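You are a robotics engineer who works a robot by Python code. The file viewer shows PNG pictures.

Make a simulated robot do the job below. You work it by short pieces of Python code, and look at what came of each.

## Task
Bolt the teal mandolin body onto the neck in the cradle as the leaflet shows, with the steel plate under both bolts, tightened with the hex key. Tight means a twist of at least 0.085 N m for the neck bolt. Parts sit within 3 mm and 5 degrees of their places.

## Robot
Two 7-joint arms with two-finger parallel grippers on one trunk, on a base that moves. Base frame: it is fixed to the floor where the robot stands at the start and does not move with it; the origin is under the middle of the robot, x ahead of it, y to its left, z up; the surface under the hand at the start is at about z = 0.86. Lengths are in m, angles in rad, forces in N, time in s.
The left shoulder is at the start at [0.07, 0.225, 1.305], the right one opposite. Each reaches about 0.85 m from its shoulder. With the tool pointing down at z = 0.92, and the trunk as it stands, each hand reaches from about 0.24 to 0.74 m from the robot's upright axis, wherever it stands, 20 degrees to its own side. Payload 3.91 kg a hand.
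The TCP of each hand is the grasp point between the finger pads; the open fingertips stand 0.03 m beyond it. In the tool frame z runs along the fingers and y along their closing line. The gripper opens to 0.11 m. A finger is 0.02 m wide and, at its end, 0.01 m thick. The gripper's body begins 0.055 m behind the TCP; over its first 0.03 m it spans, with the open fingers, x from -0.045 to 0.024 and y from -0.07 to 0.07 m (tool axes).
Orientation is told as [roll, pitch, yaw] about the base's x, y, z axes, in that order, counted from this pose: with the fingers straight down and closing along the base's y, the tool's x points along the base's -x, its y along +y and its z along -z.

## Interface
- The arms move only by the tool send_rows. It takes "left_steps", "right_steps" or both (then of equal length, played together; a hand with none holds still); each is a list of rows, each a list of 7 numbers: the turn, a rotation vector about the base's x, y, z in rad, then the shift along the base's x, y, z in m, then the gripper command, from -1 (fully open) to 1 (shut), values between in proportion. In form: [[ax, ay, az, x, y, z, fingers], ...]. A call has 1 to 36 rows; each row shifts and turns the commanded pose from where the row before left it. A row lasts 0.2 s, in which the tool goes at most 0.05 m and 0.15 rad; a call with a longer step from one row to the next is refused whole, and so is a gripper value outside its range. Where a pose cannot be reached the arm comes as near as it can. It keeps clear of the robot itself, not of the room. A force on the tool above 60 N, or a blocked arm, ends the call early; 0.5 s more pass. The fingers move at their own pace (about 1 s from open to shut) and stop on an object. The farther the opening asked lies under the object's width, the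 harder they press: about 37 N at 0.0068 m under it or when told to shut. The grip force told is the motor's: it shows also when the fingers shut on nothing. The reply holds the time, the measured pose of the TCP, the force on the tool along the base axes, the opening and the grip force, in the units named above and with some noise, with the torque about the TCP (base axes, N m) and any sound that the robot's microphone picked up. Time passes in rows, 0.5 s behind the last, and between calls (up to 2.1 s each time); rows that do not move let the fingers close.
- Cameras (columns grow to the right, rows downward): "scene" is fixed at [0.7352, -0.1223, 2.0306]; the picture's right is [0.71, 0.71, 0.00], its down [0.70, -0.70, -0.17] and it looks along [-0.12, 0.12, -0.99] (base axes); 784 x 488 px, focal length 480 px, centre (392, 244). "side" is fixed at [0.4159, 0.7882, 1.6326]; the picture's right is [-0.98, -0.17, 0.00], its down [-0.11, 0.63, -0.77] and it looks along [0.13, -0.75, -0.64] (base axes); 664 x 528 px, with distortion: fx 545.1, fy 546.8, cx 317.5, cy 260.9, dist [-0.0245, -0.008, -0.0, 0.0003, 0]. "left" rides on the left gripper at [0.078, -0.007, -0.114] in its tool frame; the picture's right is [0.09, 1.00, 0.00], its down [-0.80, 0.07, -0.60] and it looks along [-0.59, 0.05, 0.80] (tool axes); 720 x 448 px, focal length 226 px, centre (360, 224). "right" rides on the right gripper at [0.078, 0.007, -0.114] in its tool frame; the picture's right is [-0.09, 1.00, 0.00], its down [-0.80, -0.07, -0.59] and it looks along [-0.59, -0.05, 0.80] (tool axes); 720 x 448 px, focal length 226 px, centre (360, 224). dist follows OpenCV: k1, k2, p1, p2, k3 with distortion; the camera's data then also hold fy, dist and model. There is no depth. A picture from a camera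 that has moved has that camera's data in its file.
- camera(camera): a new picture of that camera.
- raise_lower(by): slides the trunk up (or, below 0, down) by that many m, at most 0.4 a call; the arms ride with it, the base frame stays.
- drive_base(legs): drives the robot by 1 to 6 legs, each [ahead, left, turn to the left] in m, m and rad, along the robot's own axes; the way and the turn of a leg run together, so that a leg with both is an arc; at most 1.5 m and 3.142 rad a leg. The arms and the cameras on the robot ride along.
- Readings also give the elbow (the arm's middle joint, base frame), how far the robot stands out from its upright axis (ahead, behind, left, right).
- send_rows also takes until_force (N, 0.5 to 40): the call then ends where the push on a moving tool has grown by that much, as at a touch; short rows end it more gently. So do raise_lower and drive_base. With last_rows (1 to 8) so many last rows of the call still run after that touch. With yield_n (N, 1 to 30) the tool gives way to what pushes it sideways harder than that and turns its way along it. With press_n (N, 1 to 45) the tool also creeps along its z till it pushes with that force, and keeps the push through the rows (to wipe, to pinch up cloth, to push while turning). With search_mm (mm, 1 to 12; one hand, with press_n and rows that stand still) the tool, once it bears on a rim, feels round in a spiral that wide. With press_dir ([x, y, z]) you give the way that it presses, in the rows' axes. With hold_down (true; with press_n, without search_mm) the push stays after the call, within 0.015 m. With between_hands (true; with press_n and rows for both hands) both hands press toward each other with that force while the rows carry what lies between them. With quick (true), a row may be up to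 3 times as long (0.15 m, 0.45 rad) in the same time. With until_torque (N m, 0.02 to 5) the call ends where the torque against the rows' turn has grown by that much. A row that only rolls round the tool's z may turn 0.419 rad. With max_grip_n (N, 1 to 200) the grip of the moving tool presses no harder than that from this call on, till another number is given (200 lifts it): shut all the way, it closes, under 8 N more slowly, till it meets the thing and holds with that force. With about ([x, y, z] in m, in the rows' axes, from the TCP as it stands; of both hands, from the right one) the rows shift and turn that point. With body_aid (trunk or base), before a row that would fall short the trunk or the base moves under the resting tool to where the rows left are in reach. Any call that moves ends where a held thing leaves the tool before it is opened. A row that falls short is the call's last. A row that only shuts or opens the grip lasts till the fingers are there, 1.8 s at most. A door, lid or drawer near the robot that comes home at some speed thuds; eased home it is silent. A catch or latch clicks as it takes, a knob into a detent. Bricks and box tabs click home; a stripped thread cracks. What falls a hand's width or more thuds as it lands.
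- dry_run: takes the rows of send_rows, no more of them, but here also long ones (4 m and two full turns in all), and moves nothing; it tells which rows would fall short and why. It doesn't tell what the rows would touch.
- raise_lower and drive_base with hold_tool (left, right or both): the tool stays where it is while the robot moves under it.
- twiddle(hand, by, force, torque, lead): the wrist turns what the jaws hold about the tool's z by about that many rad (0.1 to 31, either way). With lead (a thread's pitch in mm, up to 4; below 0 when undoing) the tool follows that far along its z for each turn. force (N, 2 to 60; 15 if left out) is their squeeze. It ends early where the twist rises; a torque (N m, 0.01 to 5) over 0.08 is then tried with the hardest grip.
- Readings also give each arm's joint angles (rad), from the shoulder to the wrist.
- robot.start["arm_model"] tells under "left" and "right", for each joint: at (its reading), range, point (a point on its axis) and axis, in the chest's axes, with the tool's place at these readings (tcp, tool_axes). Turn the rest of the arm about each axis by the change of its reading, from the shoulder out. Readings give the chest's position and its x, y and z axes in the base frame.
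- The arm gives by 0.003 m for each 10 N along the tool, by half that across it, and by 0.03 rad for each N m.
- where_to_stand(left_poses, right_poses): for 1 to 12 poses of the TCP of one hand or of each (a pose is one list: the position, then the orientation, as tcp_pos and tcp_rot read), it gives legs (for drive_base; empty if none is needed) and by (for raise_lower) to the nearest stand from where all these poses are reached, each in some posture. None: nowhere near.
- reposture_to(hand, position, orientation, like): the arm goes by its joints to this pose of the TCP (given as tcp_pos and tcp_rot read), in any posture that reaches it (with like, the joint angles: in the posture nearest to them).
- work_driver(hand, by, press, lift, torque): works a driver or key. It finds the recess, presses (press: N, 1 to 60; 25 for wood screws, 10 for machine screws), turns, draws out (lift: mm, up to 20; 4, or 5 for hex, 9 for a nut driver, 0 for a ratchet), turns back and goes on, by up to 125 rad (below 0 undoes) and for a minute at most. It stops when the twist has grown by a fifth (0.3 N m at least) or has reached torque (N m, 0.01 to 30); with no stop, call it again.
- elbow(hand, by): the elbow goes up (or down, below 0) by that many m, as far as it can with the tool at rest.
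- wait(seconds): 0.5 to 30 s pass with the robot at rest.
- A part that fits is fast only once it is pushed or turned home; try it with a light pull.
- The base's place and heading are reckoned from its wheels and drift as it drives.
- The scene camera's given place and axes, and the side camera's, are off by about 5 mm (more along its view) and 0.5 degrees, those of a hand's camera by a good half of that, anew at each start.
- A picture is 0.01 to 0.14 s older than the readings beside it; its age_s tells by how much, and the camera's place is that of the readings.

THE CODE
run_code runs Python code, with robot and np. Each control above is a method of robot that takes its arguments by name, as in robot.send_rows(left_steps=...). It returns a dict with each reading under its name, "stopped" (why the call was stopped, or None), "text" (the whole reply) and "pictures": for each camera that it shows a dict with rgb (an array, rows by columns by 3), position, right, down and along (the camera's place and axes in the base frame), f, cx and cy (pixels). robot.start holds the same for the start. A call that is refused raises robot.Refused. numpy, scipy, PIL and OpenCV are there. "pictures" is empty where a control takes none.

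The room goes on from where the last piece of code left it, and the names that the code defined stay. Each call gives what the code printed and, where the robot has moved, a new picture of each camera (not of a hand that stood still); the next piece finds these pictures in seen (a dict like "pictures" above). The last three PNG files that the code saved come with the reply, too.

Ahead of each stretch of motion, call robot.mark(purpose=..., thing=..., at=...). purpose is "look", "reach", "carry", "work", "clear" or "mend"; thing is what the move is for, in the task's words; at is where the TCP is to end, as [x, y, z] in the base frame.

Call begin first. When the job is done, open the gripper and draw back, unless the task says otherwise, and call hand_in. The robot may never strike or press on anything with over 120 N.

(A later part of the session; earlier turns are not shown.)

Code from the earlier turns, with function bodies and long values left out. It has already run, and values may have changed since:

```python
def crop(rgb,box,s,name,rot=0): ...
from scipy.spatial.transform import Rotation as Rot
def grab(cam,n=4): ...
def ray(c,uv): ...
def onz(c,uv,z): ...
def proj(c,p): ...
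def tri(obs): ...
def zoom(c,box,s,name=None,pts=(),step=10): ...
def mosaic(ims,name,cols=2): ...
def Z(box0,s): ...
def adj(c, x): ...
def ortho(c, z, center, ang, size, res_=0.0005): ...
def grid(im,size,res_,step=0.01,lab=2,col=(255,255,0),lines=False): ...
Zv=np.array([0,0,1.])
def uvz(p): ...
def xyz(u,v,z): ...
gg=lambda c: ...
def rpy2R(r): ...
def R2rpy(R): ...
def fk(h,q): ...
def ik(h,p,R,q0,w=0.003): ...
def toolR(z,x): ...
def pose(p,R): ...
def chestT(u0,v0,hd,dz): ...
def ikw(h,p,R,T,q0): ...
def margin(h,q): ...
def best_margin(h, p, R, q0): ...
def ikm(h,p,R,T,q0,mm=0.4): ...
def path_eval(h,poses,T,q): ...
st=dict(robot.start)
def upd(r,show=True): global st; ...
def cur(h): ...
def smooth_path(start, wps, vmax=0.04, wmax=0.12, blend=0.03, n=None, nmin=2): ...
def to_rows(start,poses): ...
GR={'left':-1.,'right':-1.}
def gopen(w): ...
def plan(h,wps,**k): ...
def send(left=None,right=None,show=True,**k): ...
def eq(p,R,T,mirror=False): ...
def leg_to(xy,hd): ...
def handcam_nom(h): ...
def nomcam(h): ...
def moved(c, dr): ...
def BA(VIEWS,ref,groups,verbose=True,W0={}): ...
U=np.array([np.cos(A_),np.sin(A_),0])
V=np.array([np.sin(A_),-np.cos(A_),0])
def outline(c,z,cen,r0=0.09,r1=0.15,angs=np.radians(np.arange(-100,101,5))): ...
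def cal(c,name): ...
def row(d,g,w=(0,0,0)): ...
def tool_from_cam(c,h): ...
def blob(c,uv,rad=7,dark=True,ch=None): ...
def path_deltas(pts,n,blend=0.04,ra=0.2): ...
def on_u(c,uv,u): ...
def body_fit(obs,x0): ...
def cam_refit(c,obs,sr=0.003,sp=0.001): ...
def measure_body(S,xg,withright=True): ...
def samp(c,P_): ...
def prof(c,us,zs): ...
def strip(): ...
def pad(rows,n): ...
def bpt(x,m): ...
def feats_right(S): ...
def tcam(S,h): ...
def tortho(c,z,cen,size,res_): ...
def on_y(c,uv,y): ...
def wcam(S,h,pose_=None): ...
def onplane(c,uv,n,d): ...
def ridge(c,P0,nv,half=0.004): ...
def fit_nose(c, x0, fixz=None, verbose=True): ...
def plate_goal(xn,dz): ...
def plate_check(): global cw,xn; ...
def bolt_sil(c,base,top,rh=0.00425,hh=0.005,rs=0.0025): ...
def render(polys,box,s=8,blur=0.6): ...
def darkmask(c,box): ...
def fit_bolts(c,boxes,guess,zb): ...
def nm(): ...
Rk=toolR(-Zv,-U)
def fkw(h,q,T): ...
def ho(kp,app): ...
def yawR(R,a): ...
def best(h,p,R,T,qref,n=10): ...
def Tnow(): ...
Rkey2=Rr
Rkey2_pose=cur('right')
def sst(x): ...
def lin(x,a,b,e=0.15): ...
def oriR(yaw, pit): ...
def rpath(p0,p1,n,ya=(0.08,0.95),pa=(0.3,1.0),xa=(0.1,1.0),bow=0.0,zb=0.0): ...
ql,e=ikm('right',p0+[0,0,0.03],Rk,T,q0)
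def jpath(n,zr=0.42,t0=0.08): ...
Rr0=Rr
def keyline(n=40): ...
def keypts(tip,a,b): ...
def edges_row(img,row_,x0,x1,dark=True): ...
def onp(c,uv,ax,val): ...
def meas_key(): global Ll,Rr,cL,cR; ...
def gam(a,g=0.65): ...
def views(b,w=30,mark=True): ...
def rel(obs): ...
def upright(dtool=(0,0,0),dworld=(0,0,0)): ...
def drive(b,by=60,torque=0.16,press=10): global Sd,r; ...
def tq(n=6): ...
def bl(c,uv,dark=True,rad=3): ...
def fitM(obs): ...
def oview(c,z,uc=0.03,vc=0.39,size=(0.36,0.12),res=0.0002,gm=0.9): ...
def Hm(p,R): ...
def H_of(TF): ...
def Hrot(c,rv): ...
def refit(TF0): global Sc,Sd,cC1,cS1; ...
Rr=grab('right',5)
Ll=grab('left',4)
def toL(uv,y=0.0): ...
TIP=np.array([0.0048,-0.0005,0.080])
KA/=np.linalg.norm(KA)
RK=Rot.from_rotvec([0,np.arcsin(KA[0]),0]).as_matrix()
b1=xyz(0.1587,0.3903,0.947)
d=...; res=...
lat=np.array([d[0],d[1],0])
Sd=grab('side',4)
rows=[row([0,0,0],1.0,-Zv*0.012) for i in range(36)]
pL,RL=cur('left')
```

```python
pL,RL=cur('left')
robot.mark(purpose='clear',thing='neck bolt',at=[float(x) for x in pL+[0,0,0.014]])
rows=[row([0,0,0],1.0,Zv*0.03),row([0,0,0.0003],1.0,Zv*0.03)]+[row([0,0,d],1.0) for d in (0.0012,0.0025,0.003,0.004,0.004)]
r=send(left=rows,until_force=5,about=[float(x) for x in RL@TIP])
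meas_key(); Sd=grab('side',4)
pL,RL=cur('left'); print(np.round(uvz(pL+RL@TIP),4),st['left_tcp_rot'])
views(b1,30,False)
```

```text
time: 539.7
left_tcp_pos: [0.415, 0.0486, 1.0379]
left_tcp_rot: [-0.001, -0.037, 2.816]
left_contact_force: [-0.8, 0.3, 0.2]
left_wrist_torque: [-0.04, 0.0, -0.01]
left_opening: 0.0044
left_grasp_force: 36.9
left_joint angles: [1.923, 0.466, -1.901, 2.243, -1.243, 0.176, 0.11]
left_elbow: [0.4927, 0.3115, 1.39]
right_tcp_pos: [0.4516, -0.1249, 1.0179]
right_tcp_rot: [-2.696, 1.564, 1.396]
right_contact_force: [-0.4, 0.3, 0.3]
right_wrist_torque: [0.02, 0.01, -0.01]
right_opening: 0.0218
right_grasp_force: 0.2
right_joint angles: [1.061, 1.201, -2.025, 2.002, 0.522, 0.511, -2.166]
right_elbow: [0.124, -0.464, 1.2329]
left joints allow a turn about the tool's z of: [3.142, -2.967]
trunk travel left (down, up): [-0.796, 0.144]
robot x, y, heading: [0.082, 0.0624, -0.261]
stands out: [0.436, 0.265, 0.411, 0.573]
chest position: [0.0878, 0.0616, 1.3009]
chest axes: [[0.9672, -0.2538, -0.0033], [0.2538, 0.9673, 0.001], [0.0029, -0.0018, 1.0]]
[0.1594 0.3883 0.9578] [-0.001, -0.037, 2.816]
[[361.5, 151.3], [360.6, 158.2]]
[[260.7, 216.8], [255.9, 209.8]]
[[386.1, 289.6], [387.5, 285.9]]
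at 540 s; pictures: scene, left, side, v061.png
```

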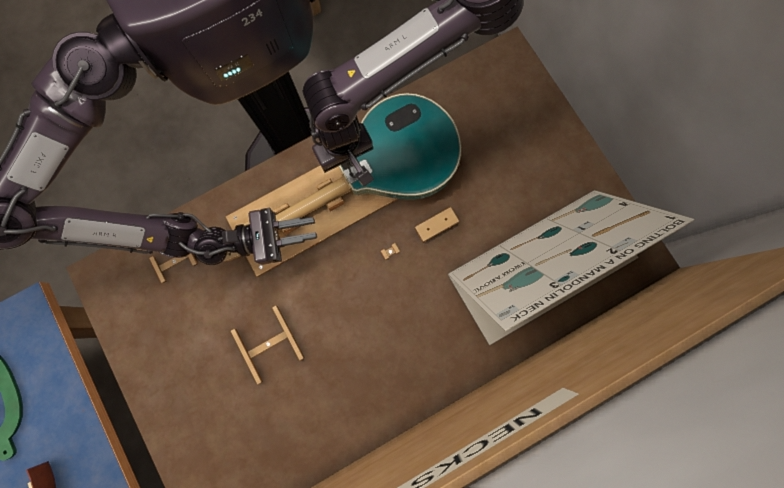

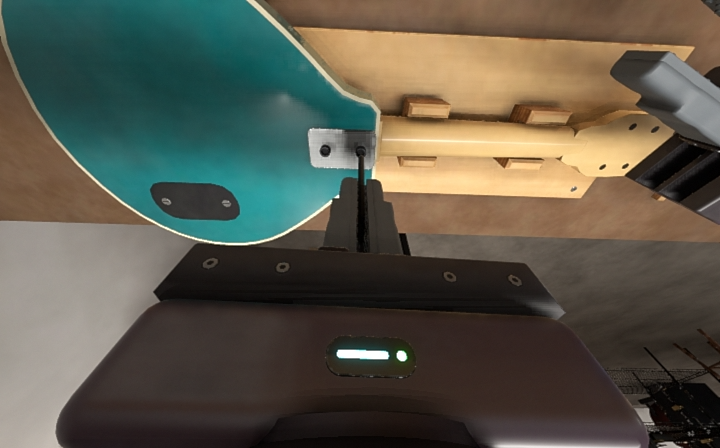

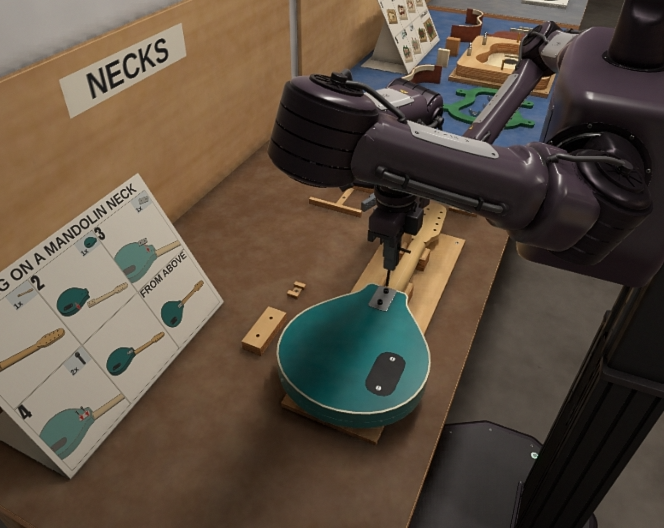

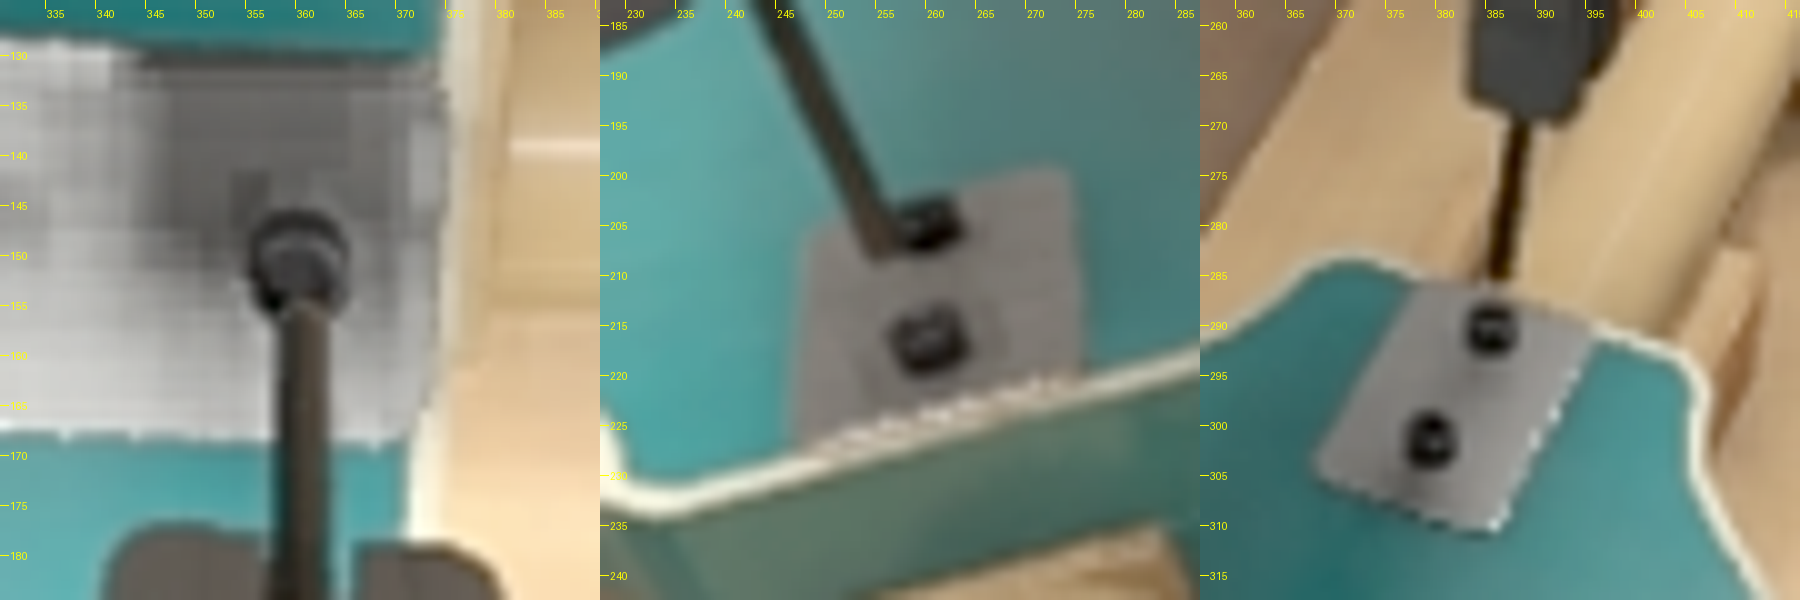

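```python
pR,RR=cur('right')
RLk=toolR(-RR[:,0],RR[:,1])@RK.T
tipt=pR+RR@np.array([-0.0272,0,0.0253+0.030])
tg=tipt-RLk@TIP; print(np.round(uvz(tg),4))
pL,RL=cur('left')
robot.mark(purpose='carry',thing='hex key',at=[float(x) for x in tg])
rows=plan('left',[(pL+[0,0,0.022]+(tg-pL)*[0.12,0.12,0],RL,1.0),(tg+RR[:,2]*0.018,RLk,1.0),(tg,RLk,1.0)],vmax=0.022,blend=0.015)
d=robot.dry_run(left_steps=rows); print(len(rows),d['text'])
r=send(left=rows,show=False); print(r['stopped'],st['left_contact_force'])
meas_key()
pL,RL=cur('left'); pR,RR=cur('right')
kw=keypts(pL+RL@TIP,-RL@KA,-(RL@RK)[:,0]); print(np.round((kw[[0,39,-1]]-pR)@RR,4))
mosaic([zoom(Rr,(270,40,420,240),5,pts=proj(wcam(Rr,'right'),kw)[::3]),zoom(Ll,(300,130,440,270),7)],nm(),2)
```

```text
[0.0531 0.4866 1.0712]
10 every row is in reach
None [0.2, -0.4, -0.1]
[[-0.0267  0.0019  0.0545]
 [ 0.0563  0.0019  0.0546]
 [ 0.0663 -0.0316  0.0546]]
at 542 s; pictures: scene, left, side, v062.png
```

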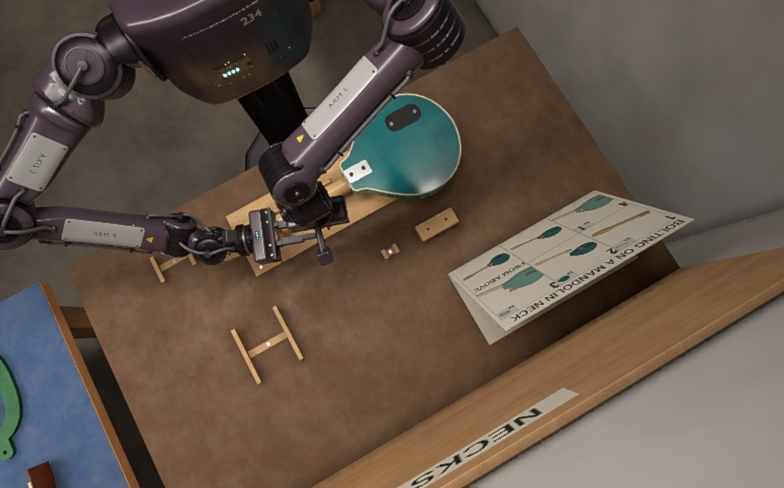

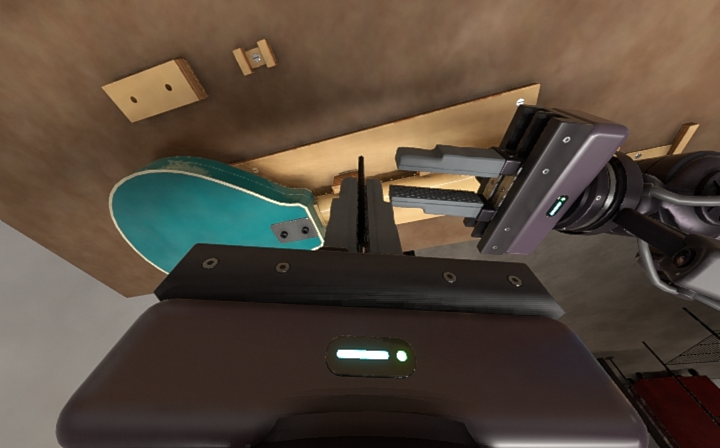

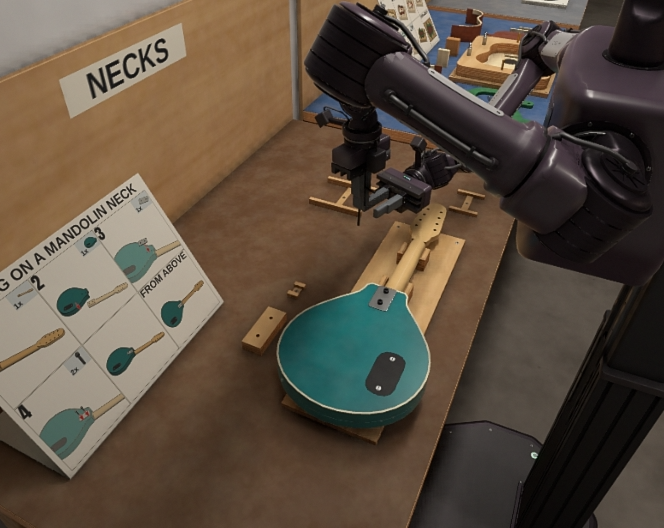

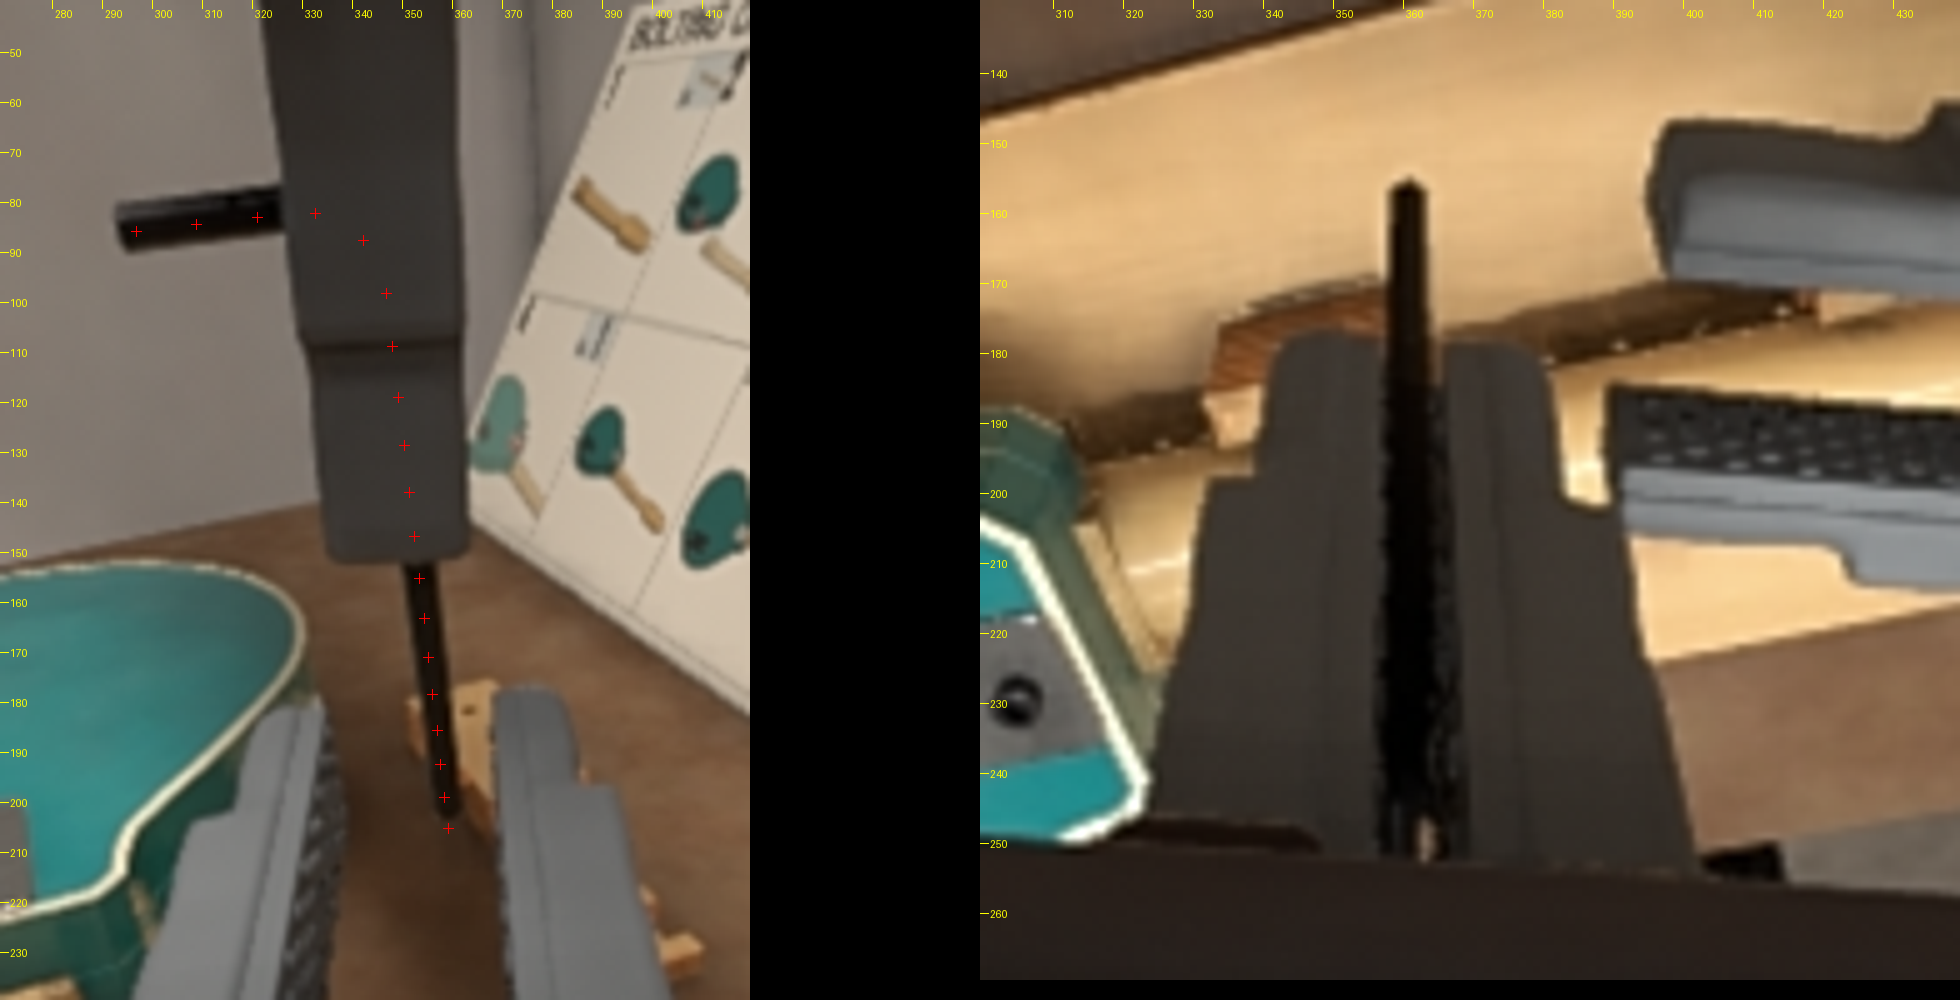

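```python
pR,RR=cur('right'); D=RR@np.array([0.0015,0.002,0.0312]); g=GR['right']
robot.mark(purpose='reach',thing='hex key',at=[float(x) for x in pR+D])
r=send(right=[row(D*f,g) for f in (0.15,0.27,0.28,0.2,0.1)],show=False); print(r['stopped'],st['right_contact_force'],st['left_contact_force'])
meas_key()
for rw in (180,186,192):
    a,b=edges_row(Rr['rgb'],rw,342,362); print(np.round(onp(tcam(Rr,'right'),((a+b)/2,rw),2,0.0253),4))
mosaic([zoom(Rr,(270,70,420,250),5),zoom(Ll,(300,130,440,270),7)],nm(),2)
```

```text
None [0.1, -0.1, 0.5] [-0.8, 0.2, 0.7]
[ 0.0117 -0.0006  0.0253]
[ 0.0072 -0.0006  0.0253]
[ 0.0026 -0.0007  0.0253]
at 543 s; pictures: scene, right, side, v063.png
```

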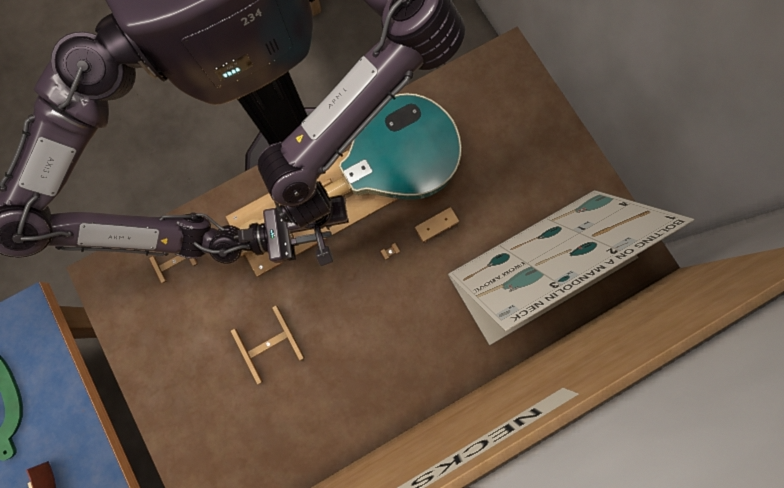

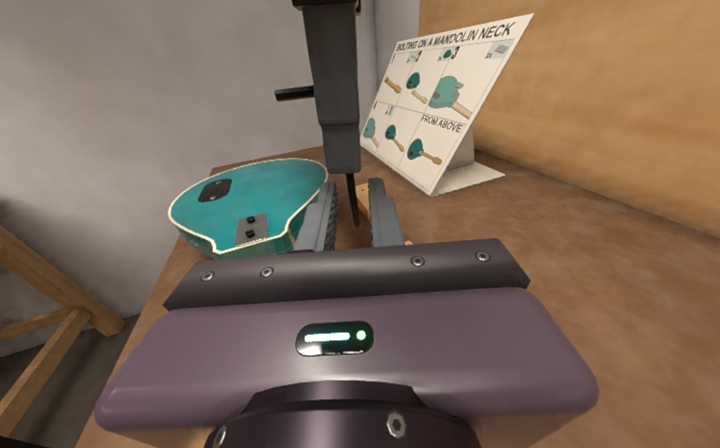

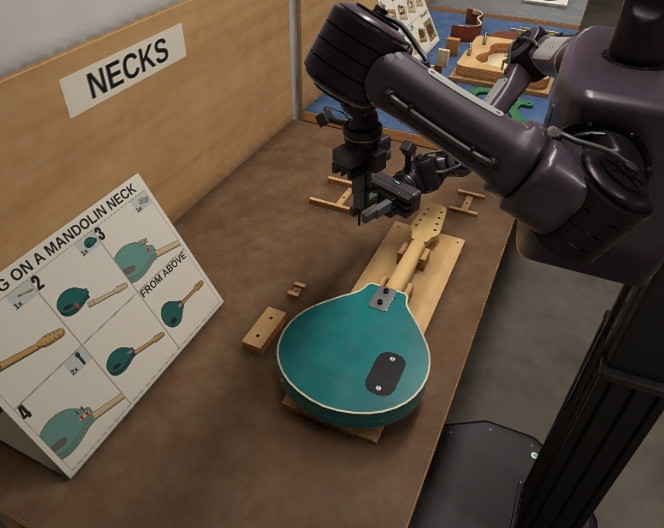

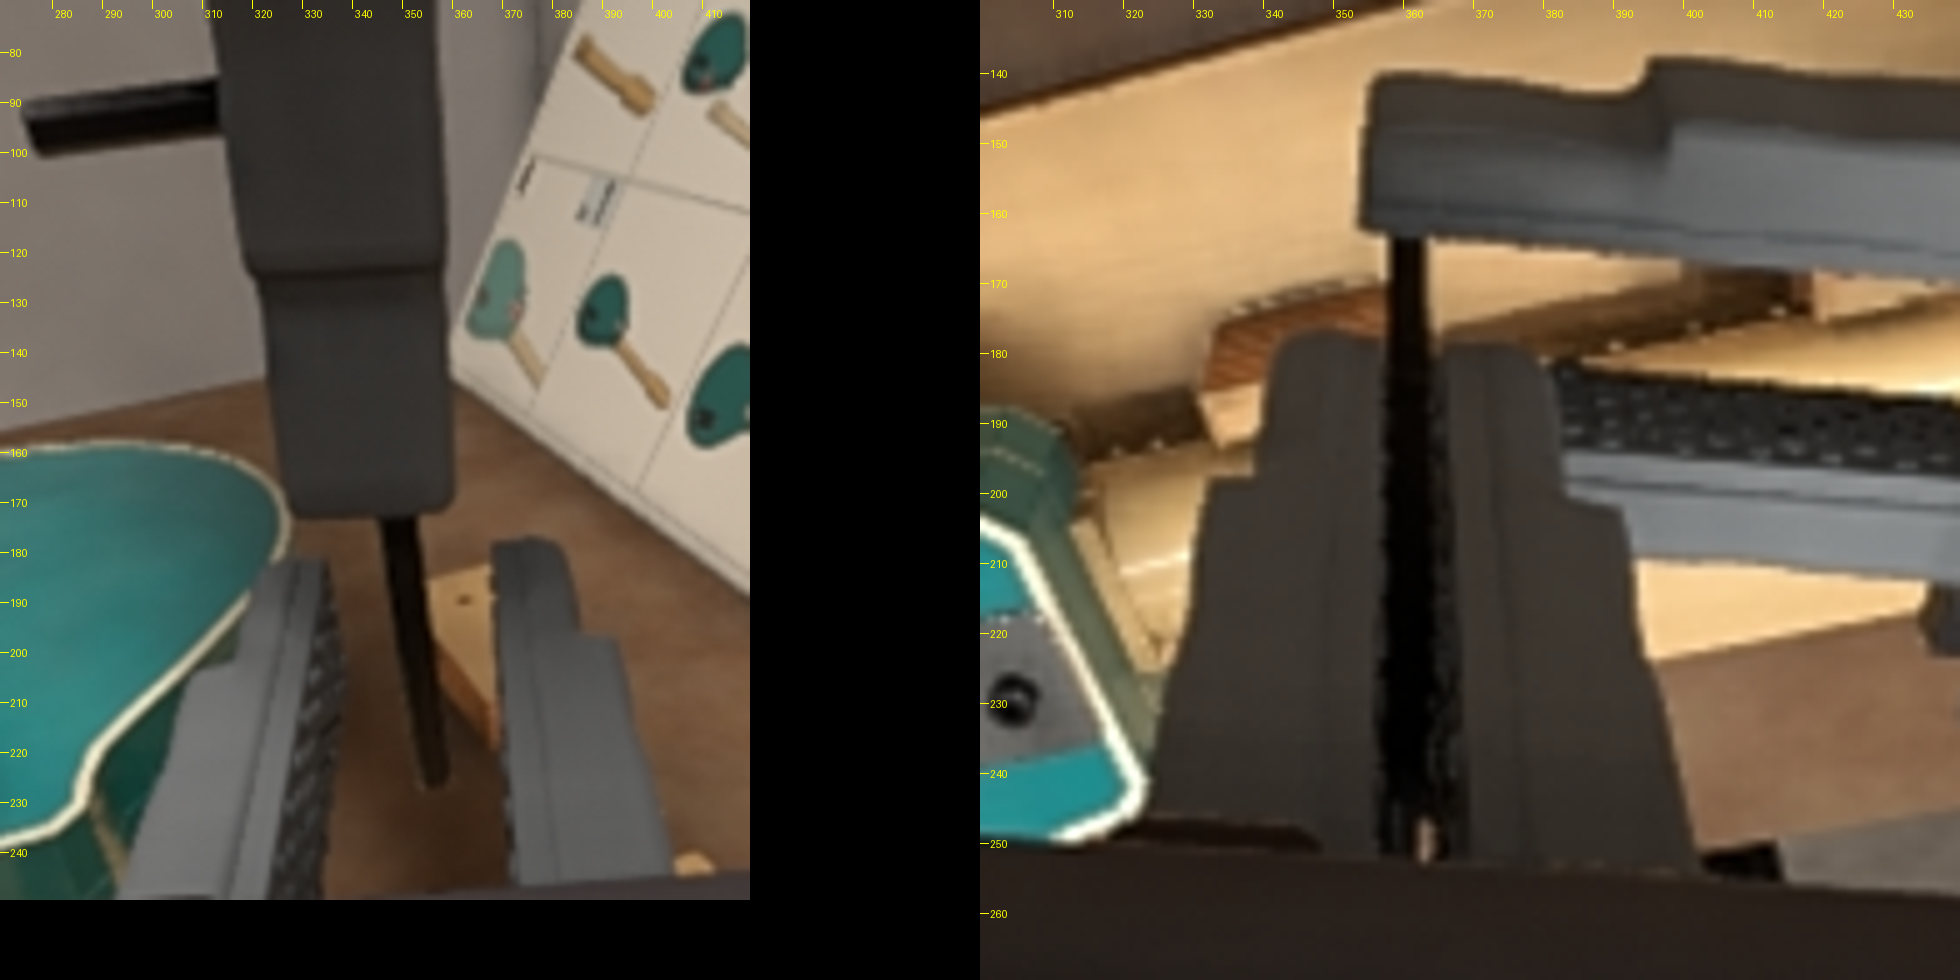

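```python
r=send(right=[row([0,0,0],1.0)],show=False); print(st['right_opening'],st['right_grasp_force'],st['right_contact_force'],st['left_contact_force'])
if 0.0035<st['right_opening']<0.0055:
    pL,RL=cur('left'); g=gopen(0.026)
    pend=pL+[0,0,0.085]+U*0.05
    robot.mark(purpose='clear',thing='hex key',at=[float(x) for x in pend])
    r=send(left=[row([0,0,0],g)],show=False); print(st['left_opening'],st['right_opening'],st['right_contact_force'])
    if st['left_opening']>0.02:
        rows=plan('left',[(pL+[0,0,0.062],RL,g),(pend,RL,g)],vmax=0.022,blend=0.012)
        r=send(left=rows)
Rr=grab('right',4)
mosaic([zoom(Rr,(260,60,400,210),6),zoom(Rr0,(260,60,400,210),6)],nm(),2)
```

```text
0.0045 36.8 [-0.5, 1.3, -1.0] [-0.3, -1.1, -0.5]
0.0264 0.0045 [0.7, 0.2, -0.4]
time: 547.1
left_tcp_pos: [0.498, -0.032, 1.1583]
left_tcp_rot: [-0.004, -0.059, 2.524]
left_contact_force: [0.7, 0.7, -0.2]
left_wrist_torque: [-0.02, 0.03, 0.01]
left_opening: 0.0264
left_grasp_force: 0.2
left_joint angles: [2.285, 0.202, -1.99, 1.782, -1.199, 0.677, -0.389]
left_elbow: [0.4441, 0.2469, 1.4902]
right_tcp_pos: [0.4723, -0.1015, 1.0205]
right_tcp_rot: [-2.568, 1.563, 1.525]
right_contact_force: [-0.6, -0.6, 0.6]
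right_wrist_torque: [-0.02, 0.0, -0.02]
right_opening: 0.0045
right_grasp_force: 36.9
right_joint angles: [1.058, 1.115, -1.991, 1.984, 0.513, 0.438, -2.154]
right_elbow: [0.1492, -0.4577, 1.2208]
left joints allow a turn about the tool's z of: [2.967, -3.491]
trunk travel left (down, up): [-0.796, 0.144]
robot x, y, heading: [0.082, 0.0624, -0.261]
stands out: [0.531, 0.265, 0.329, 0.563]
chest position: [0.0889, 0.0615, 1.3001]
chest axes: [[0.9672, -0.2538, -0.0037], [0.2538, 0.9673, 0.0013], [0.0033, -0.0022, 1.0]]
at 547 s; pictures: scene, right, left, side, v064.png
```

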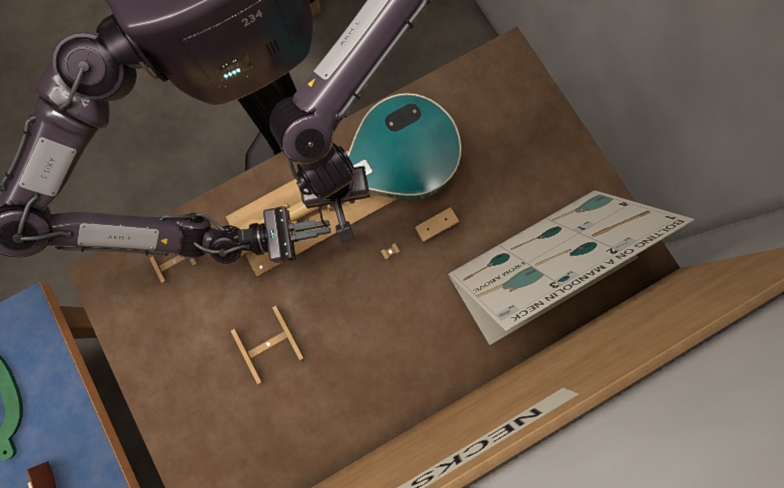

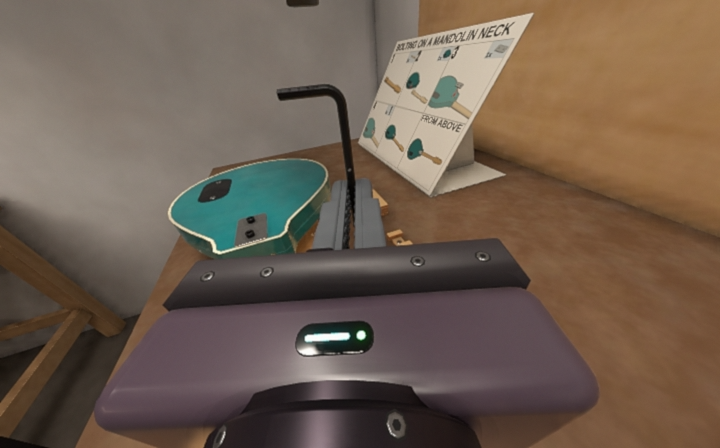

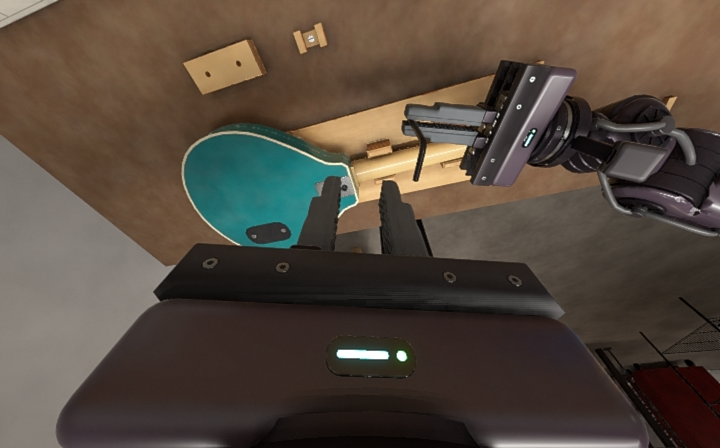

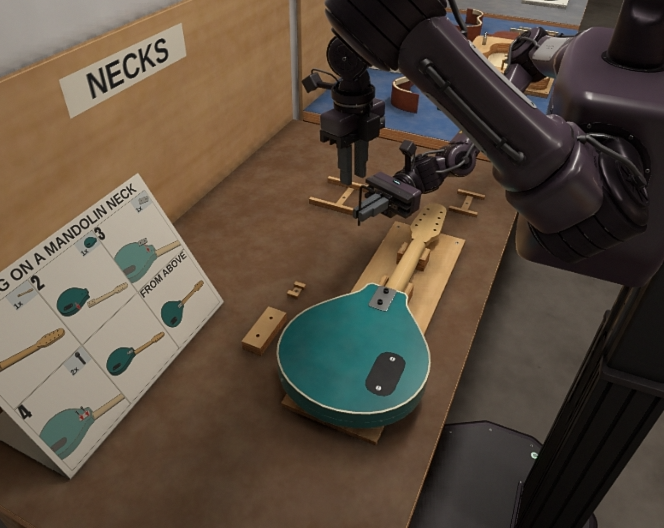

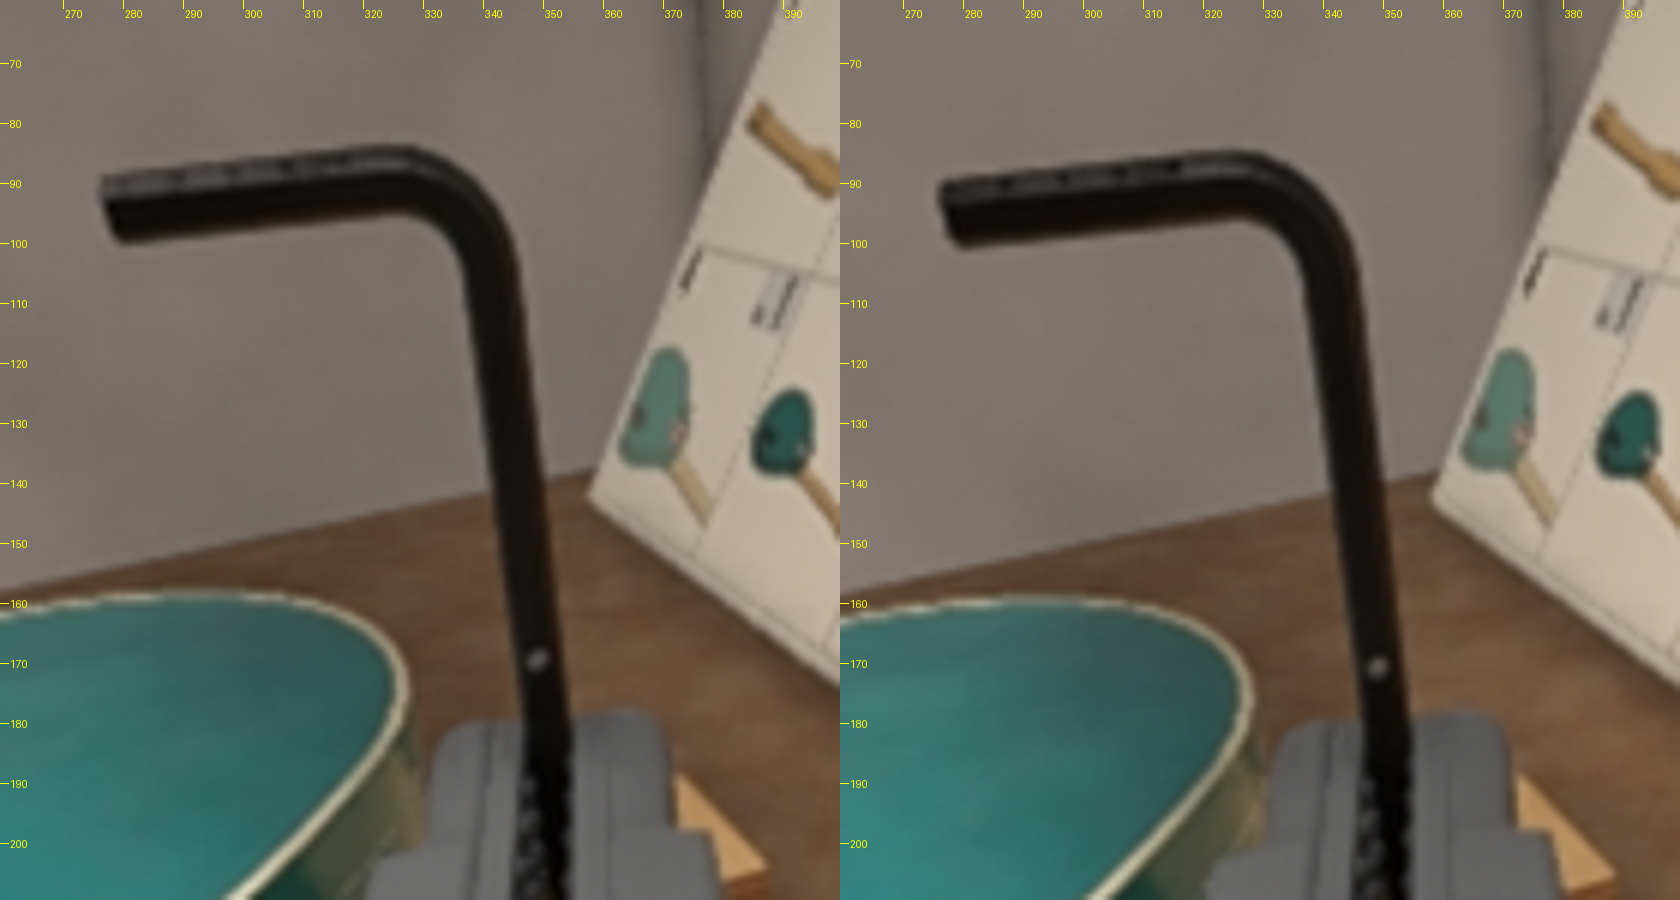

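```python
T=Tnow(); pc,Rc=cur('right'); qc=np.array(st['right_joint angles'])
pe=xyz(-0.2942,0.3245,0.8953)
pa_=pe+[0,0,0.014]
qa,e=ikm('right',pe+[0,0,0.03],Rk,T,ql); qb,e2=ikm('right',pc,Rc,T,qc)
fa,Ra_,_=fkw('right',qa,T); fb,Rb2,_=fkw('right',qb,T)
n=30; ps=[]
for i in range(1,n+1):
    t=1-i/n; s=lin(t,0.06,1.0)
    p,R,_=fkw('right',qa+(qb-qa)*s,T); p=p+(pa_-fa)*(1-s)+(pc-fb)*s
    p[2]=pa_[2]+(pc[2]-pa_[2])*sst(t/0.42)
    R=Rot.from_rotvec(Rot.from_matrix(Rk@Ra_.T).as_rotvec()*(1-s)+Rot.from_matrix(Rc@Rb2.T).as_rotvec()*s).as_matrix()@R
    ps.append((p,R,1.0))
rows=to_rows((pc,Rc),ps); A=np.array(rows); print(np.linalg.norm(A[:,:3],axis=1).max(),[np.round(uvz(p),3).tolist() for p,R,g in ps[18::2]])
d=robot.dry_run(right_steps=rows); print(d['text'])
if 'every row is in reach' in d['text']:
    robot.mark(purpose='carry',thing='hex key',at=[float(x) for x in pe])
    r=send(right=rows); print(np.round(uvz(cur('right')[0]),4))
    Rr=grab('right',4); cw=wcam(Rr,'right')
    bars=[xyz(u,v,0.868) for u in (-0.3635,-0.3535,-0.281,-0.271) for v in (0.31,0.365)]
    mosaic([zoom(Rr,(240,50,420,250),5,pts=proj(cw,np.array(bars))),zoom(Rkey2,(240,50,420,250),5,pts=proj(wcam(Rkey2,'right',Rkey2_pose),np.array(bars)))],nm(),2)
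```

```text
0.1380601803687434 [[-0.169, 0.401, 1.016], [-0.204, 0.381, 0.998], [-0.239, 0.36, 0.974], [-0.273, 0.339, 0.948], [-0.291, 0.327, 0.925], [-0.294, 0.325, 0.911]]
every row is in reach
time: 553.5
left_tcp_pos: [0.4982, -0.032, 1.1583]
left_tcp_rot: [-0.004, -0.059, 2.524]
left_contact_force: [-0.1, 0.1, 0.9]
left_wrist_torque: [0.0, 0.0, -0.05]
left_opening: 0.0264
left_grasp_force: 0.0
left_joint angles: [2.286, 0.202, -1.991, 1.778, -1.201, 0.681, -0.394]
left_elbow: [0.4421, 0.2482, 1.4874]
right_tcp_pos: [0.2312, -0.3719, 0.9079]
right_tcp_rot: [-0.001, -0.001, 1.3]
right_contact_force: [0.3, 0.3, -0.3]
right_wrist_torque: [0.01, 0.0, 0.0]
right_opening: 0.0045
right_grasp_force: 36.8
right_joint angles: [1.269, 1.751, -1.836, 2.251, -1.08, -0.3, 0.433]
right_elbow: [-0.0127, -0.4506, 1.3054]
right joints allow a turn about the tool's z of: [2.443, -3.316]
trunk travel left (down, up): [-0.796, 0.144]
robot x, y, heading: [0.082, 0.0624, -0.261]
stands out: [0.531, 0.265, 0.329, 0.593]
chest position: [0.0879, 0.061, 1.2992]
chest axes: [[0.9673, -0.2538, -0.0031], [0.2538, 0.9673, 0.0019], [0.0025, -0.0026, 1.0]]
[-0.2956  0.323   0.9079]
at 554 s; pictures: scene, right, side, v065.png
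```

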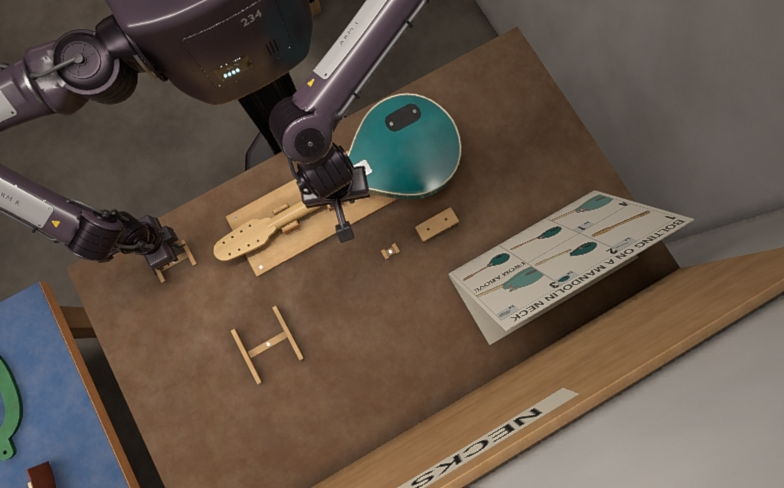

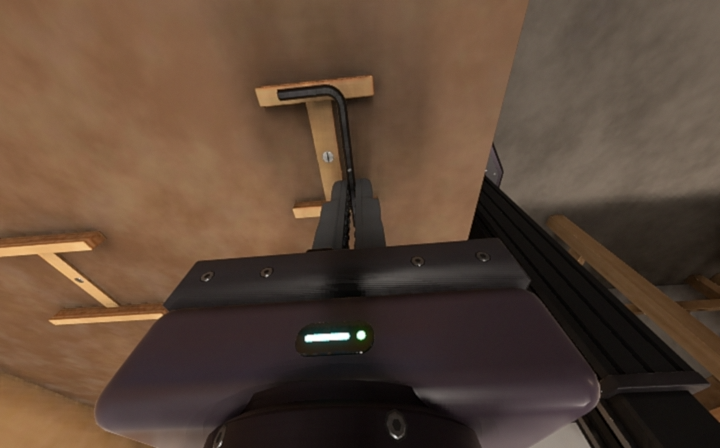

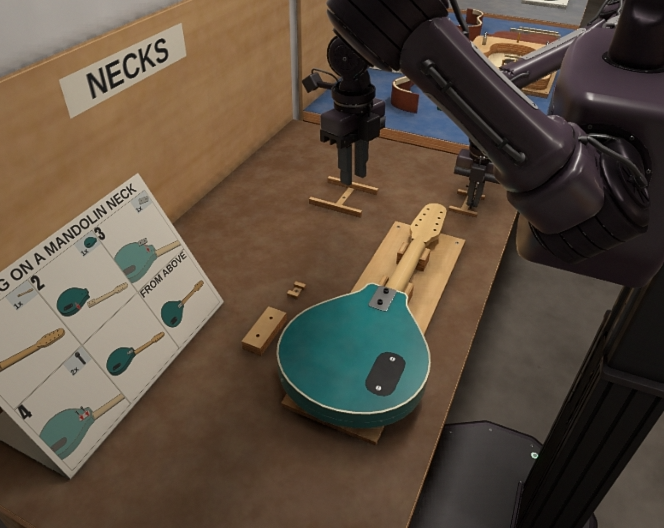

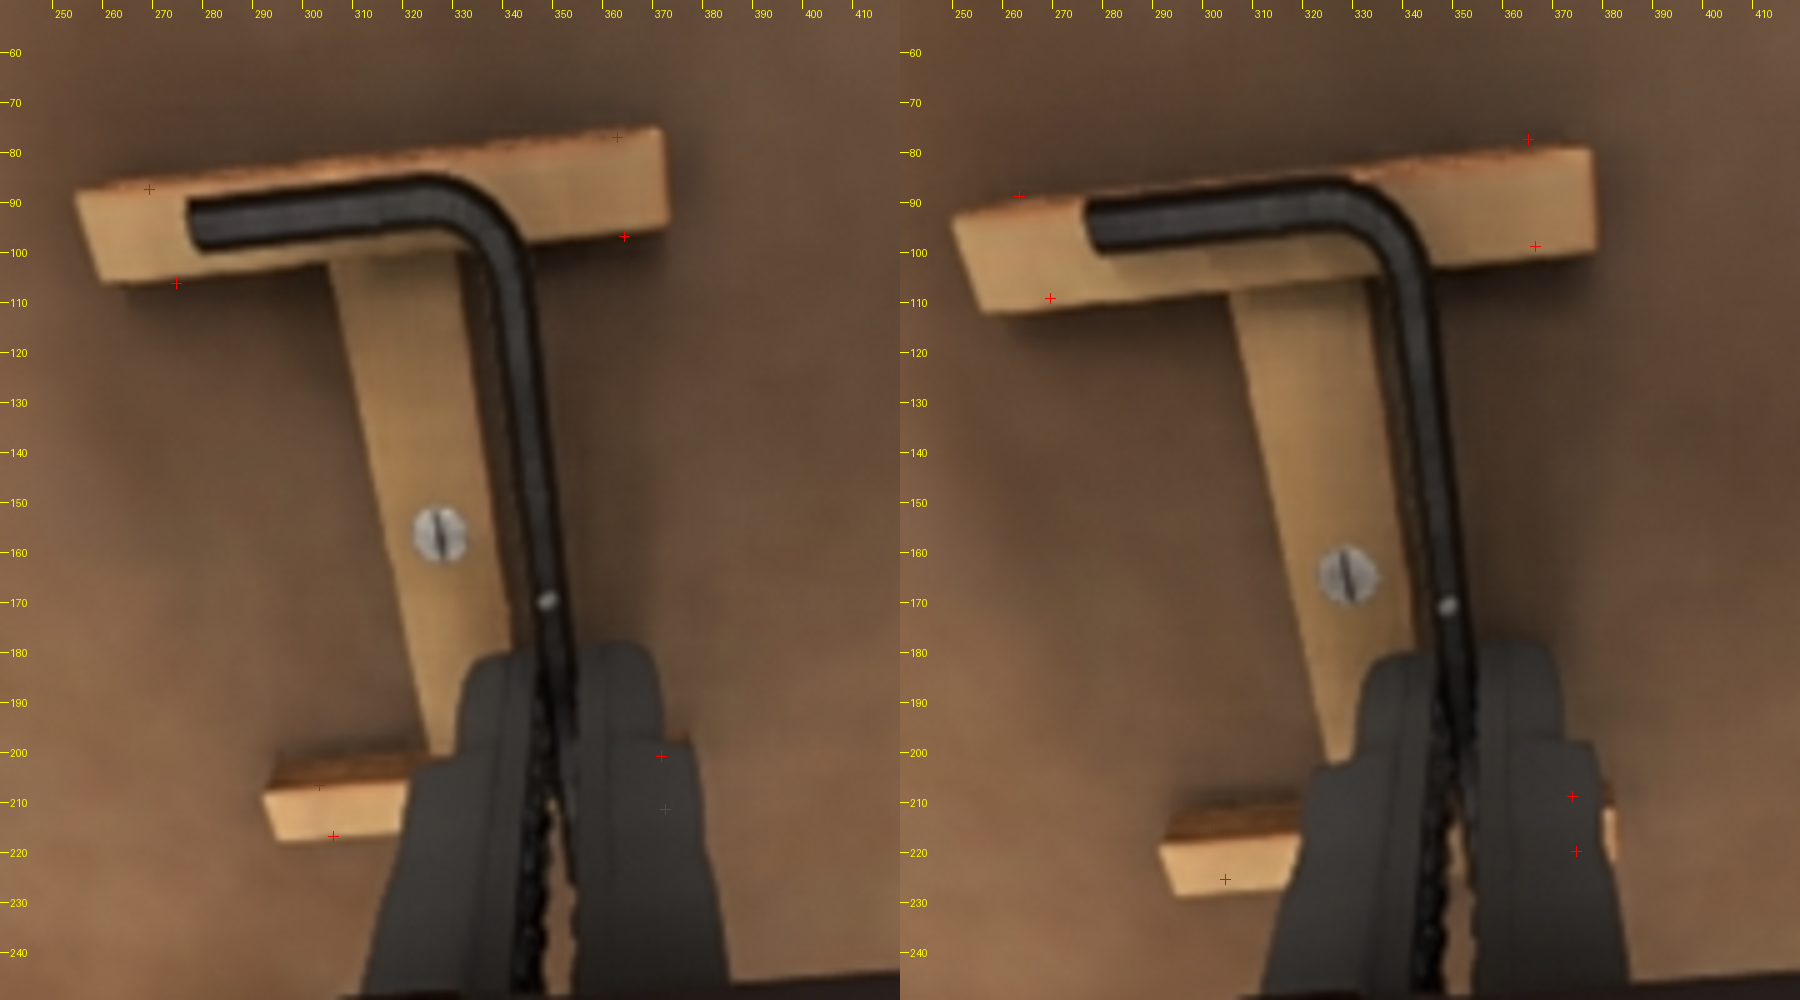

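```python
D=U*0.0008+V*0.0008
rows=[row(D*0.5+[0,0,-0.003],1.0),row(D*0.5+[0,0,-0.004],1.0),row([0,0,-0.003],1.0),row([0,0,-0.0015],1.0),row([0,0,-0.001],1.0),row([0,0,-0.0007],1.0)]
r=send(right=rows,until_force=3,show=False); print(r['text'].splitlines()[-1],np.round(uvz(cur('right')[0]),4),st['right_contact_force'])
Rr=grab('right',4)
mosaic([zoom(Rr,(240,50,420,250),5),zoom(Rkey2,(240,50,420,250),5)],nm(),2)
```

```text
stopped in row 6 (right hand): the force on the tool changed by as much as was asked; the commanded pose now lies on the row's line, as far along as the tool got [-0.2935  0.3243  0.896 ] [-0.7, 0.0, 0.2]
at 555 s; pictures: scene, right, side, v066.png
```

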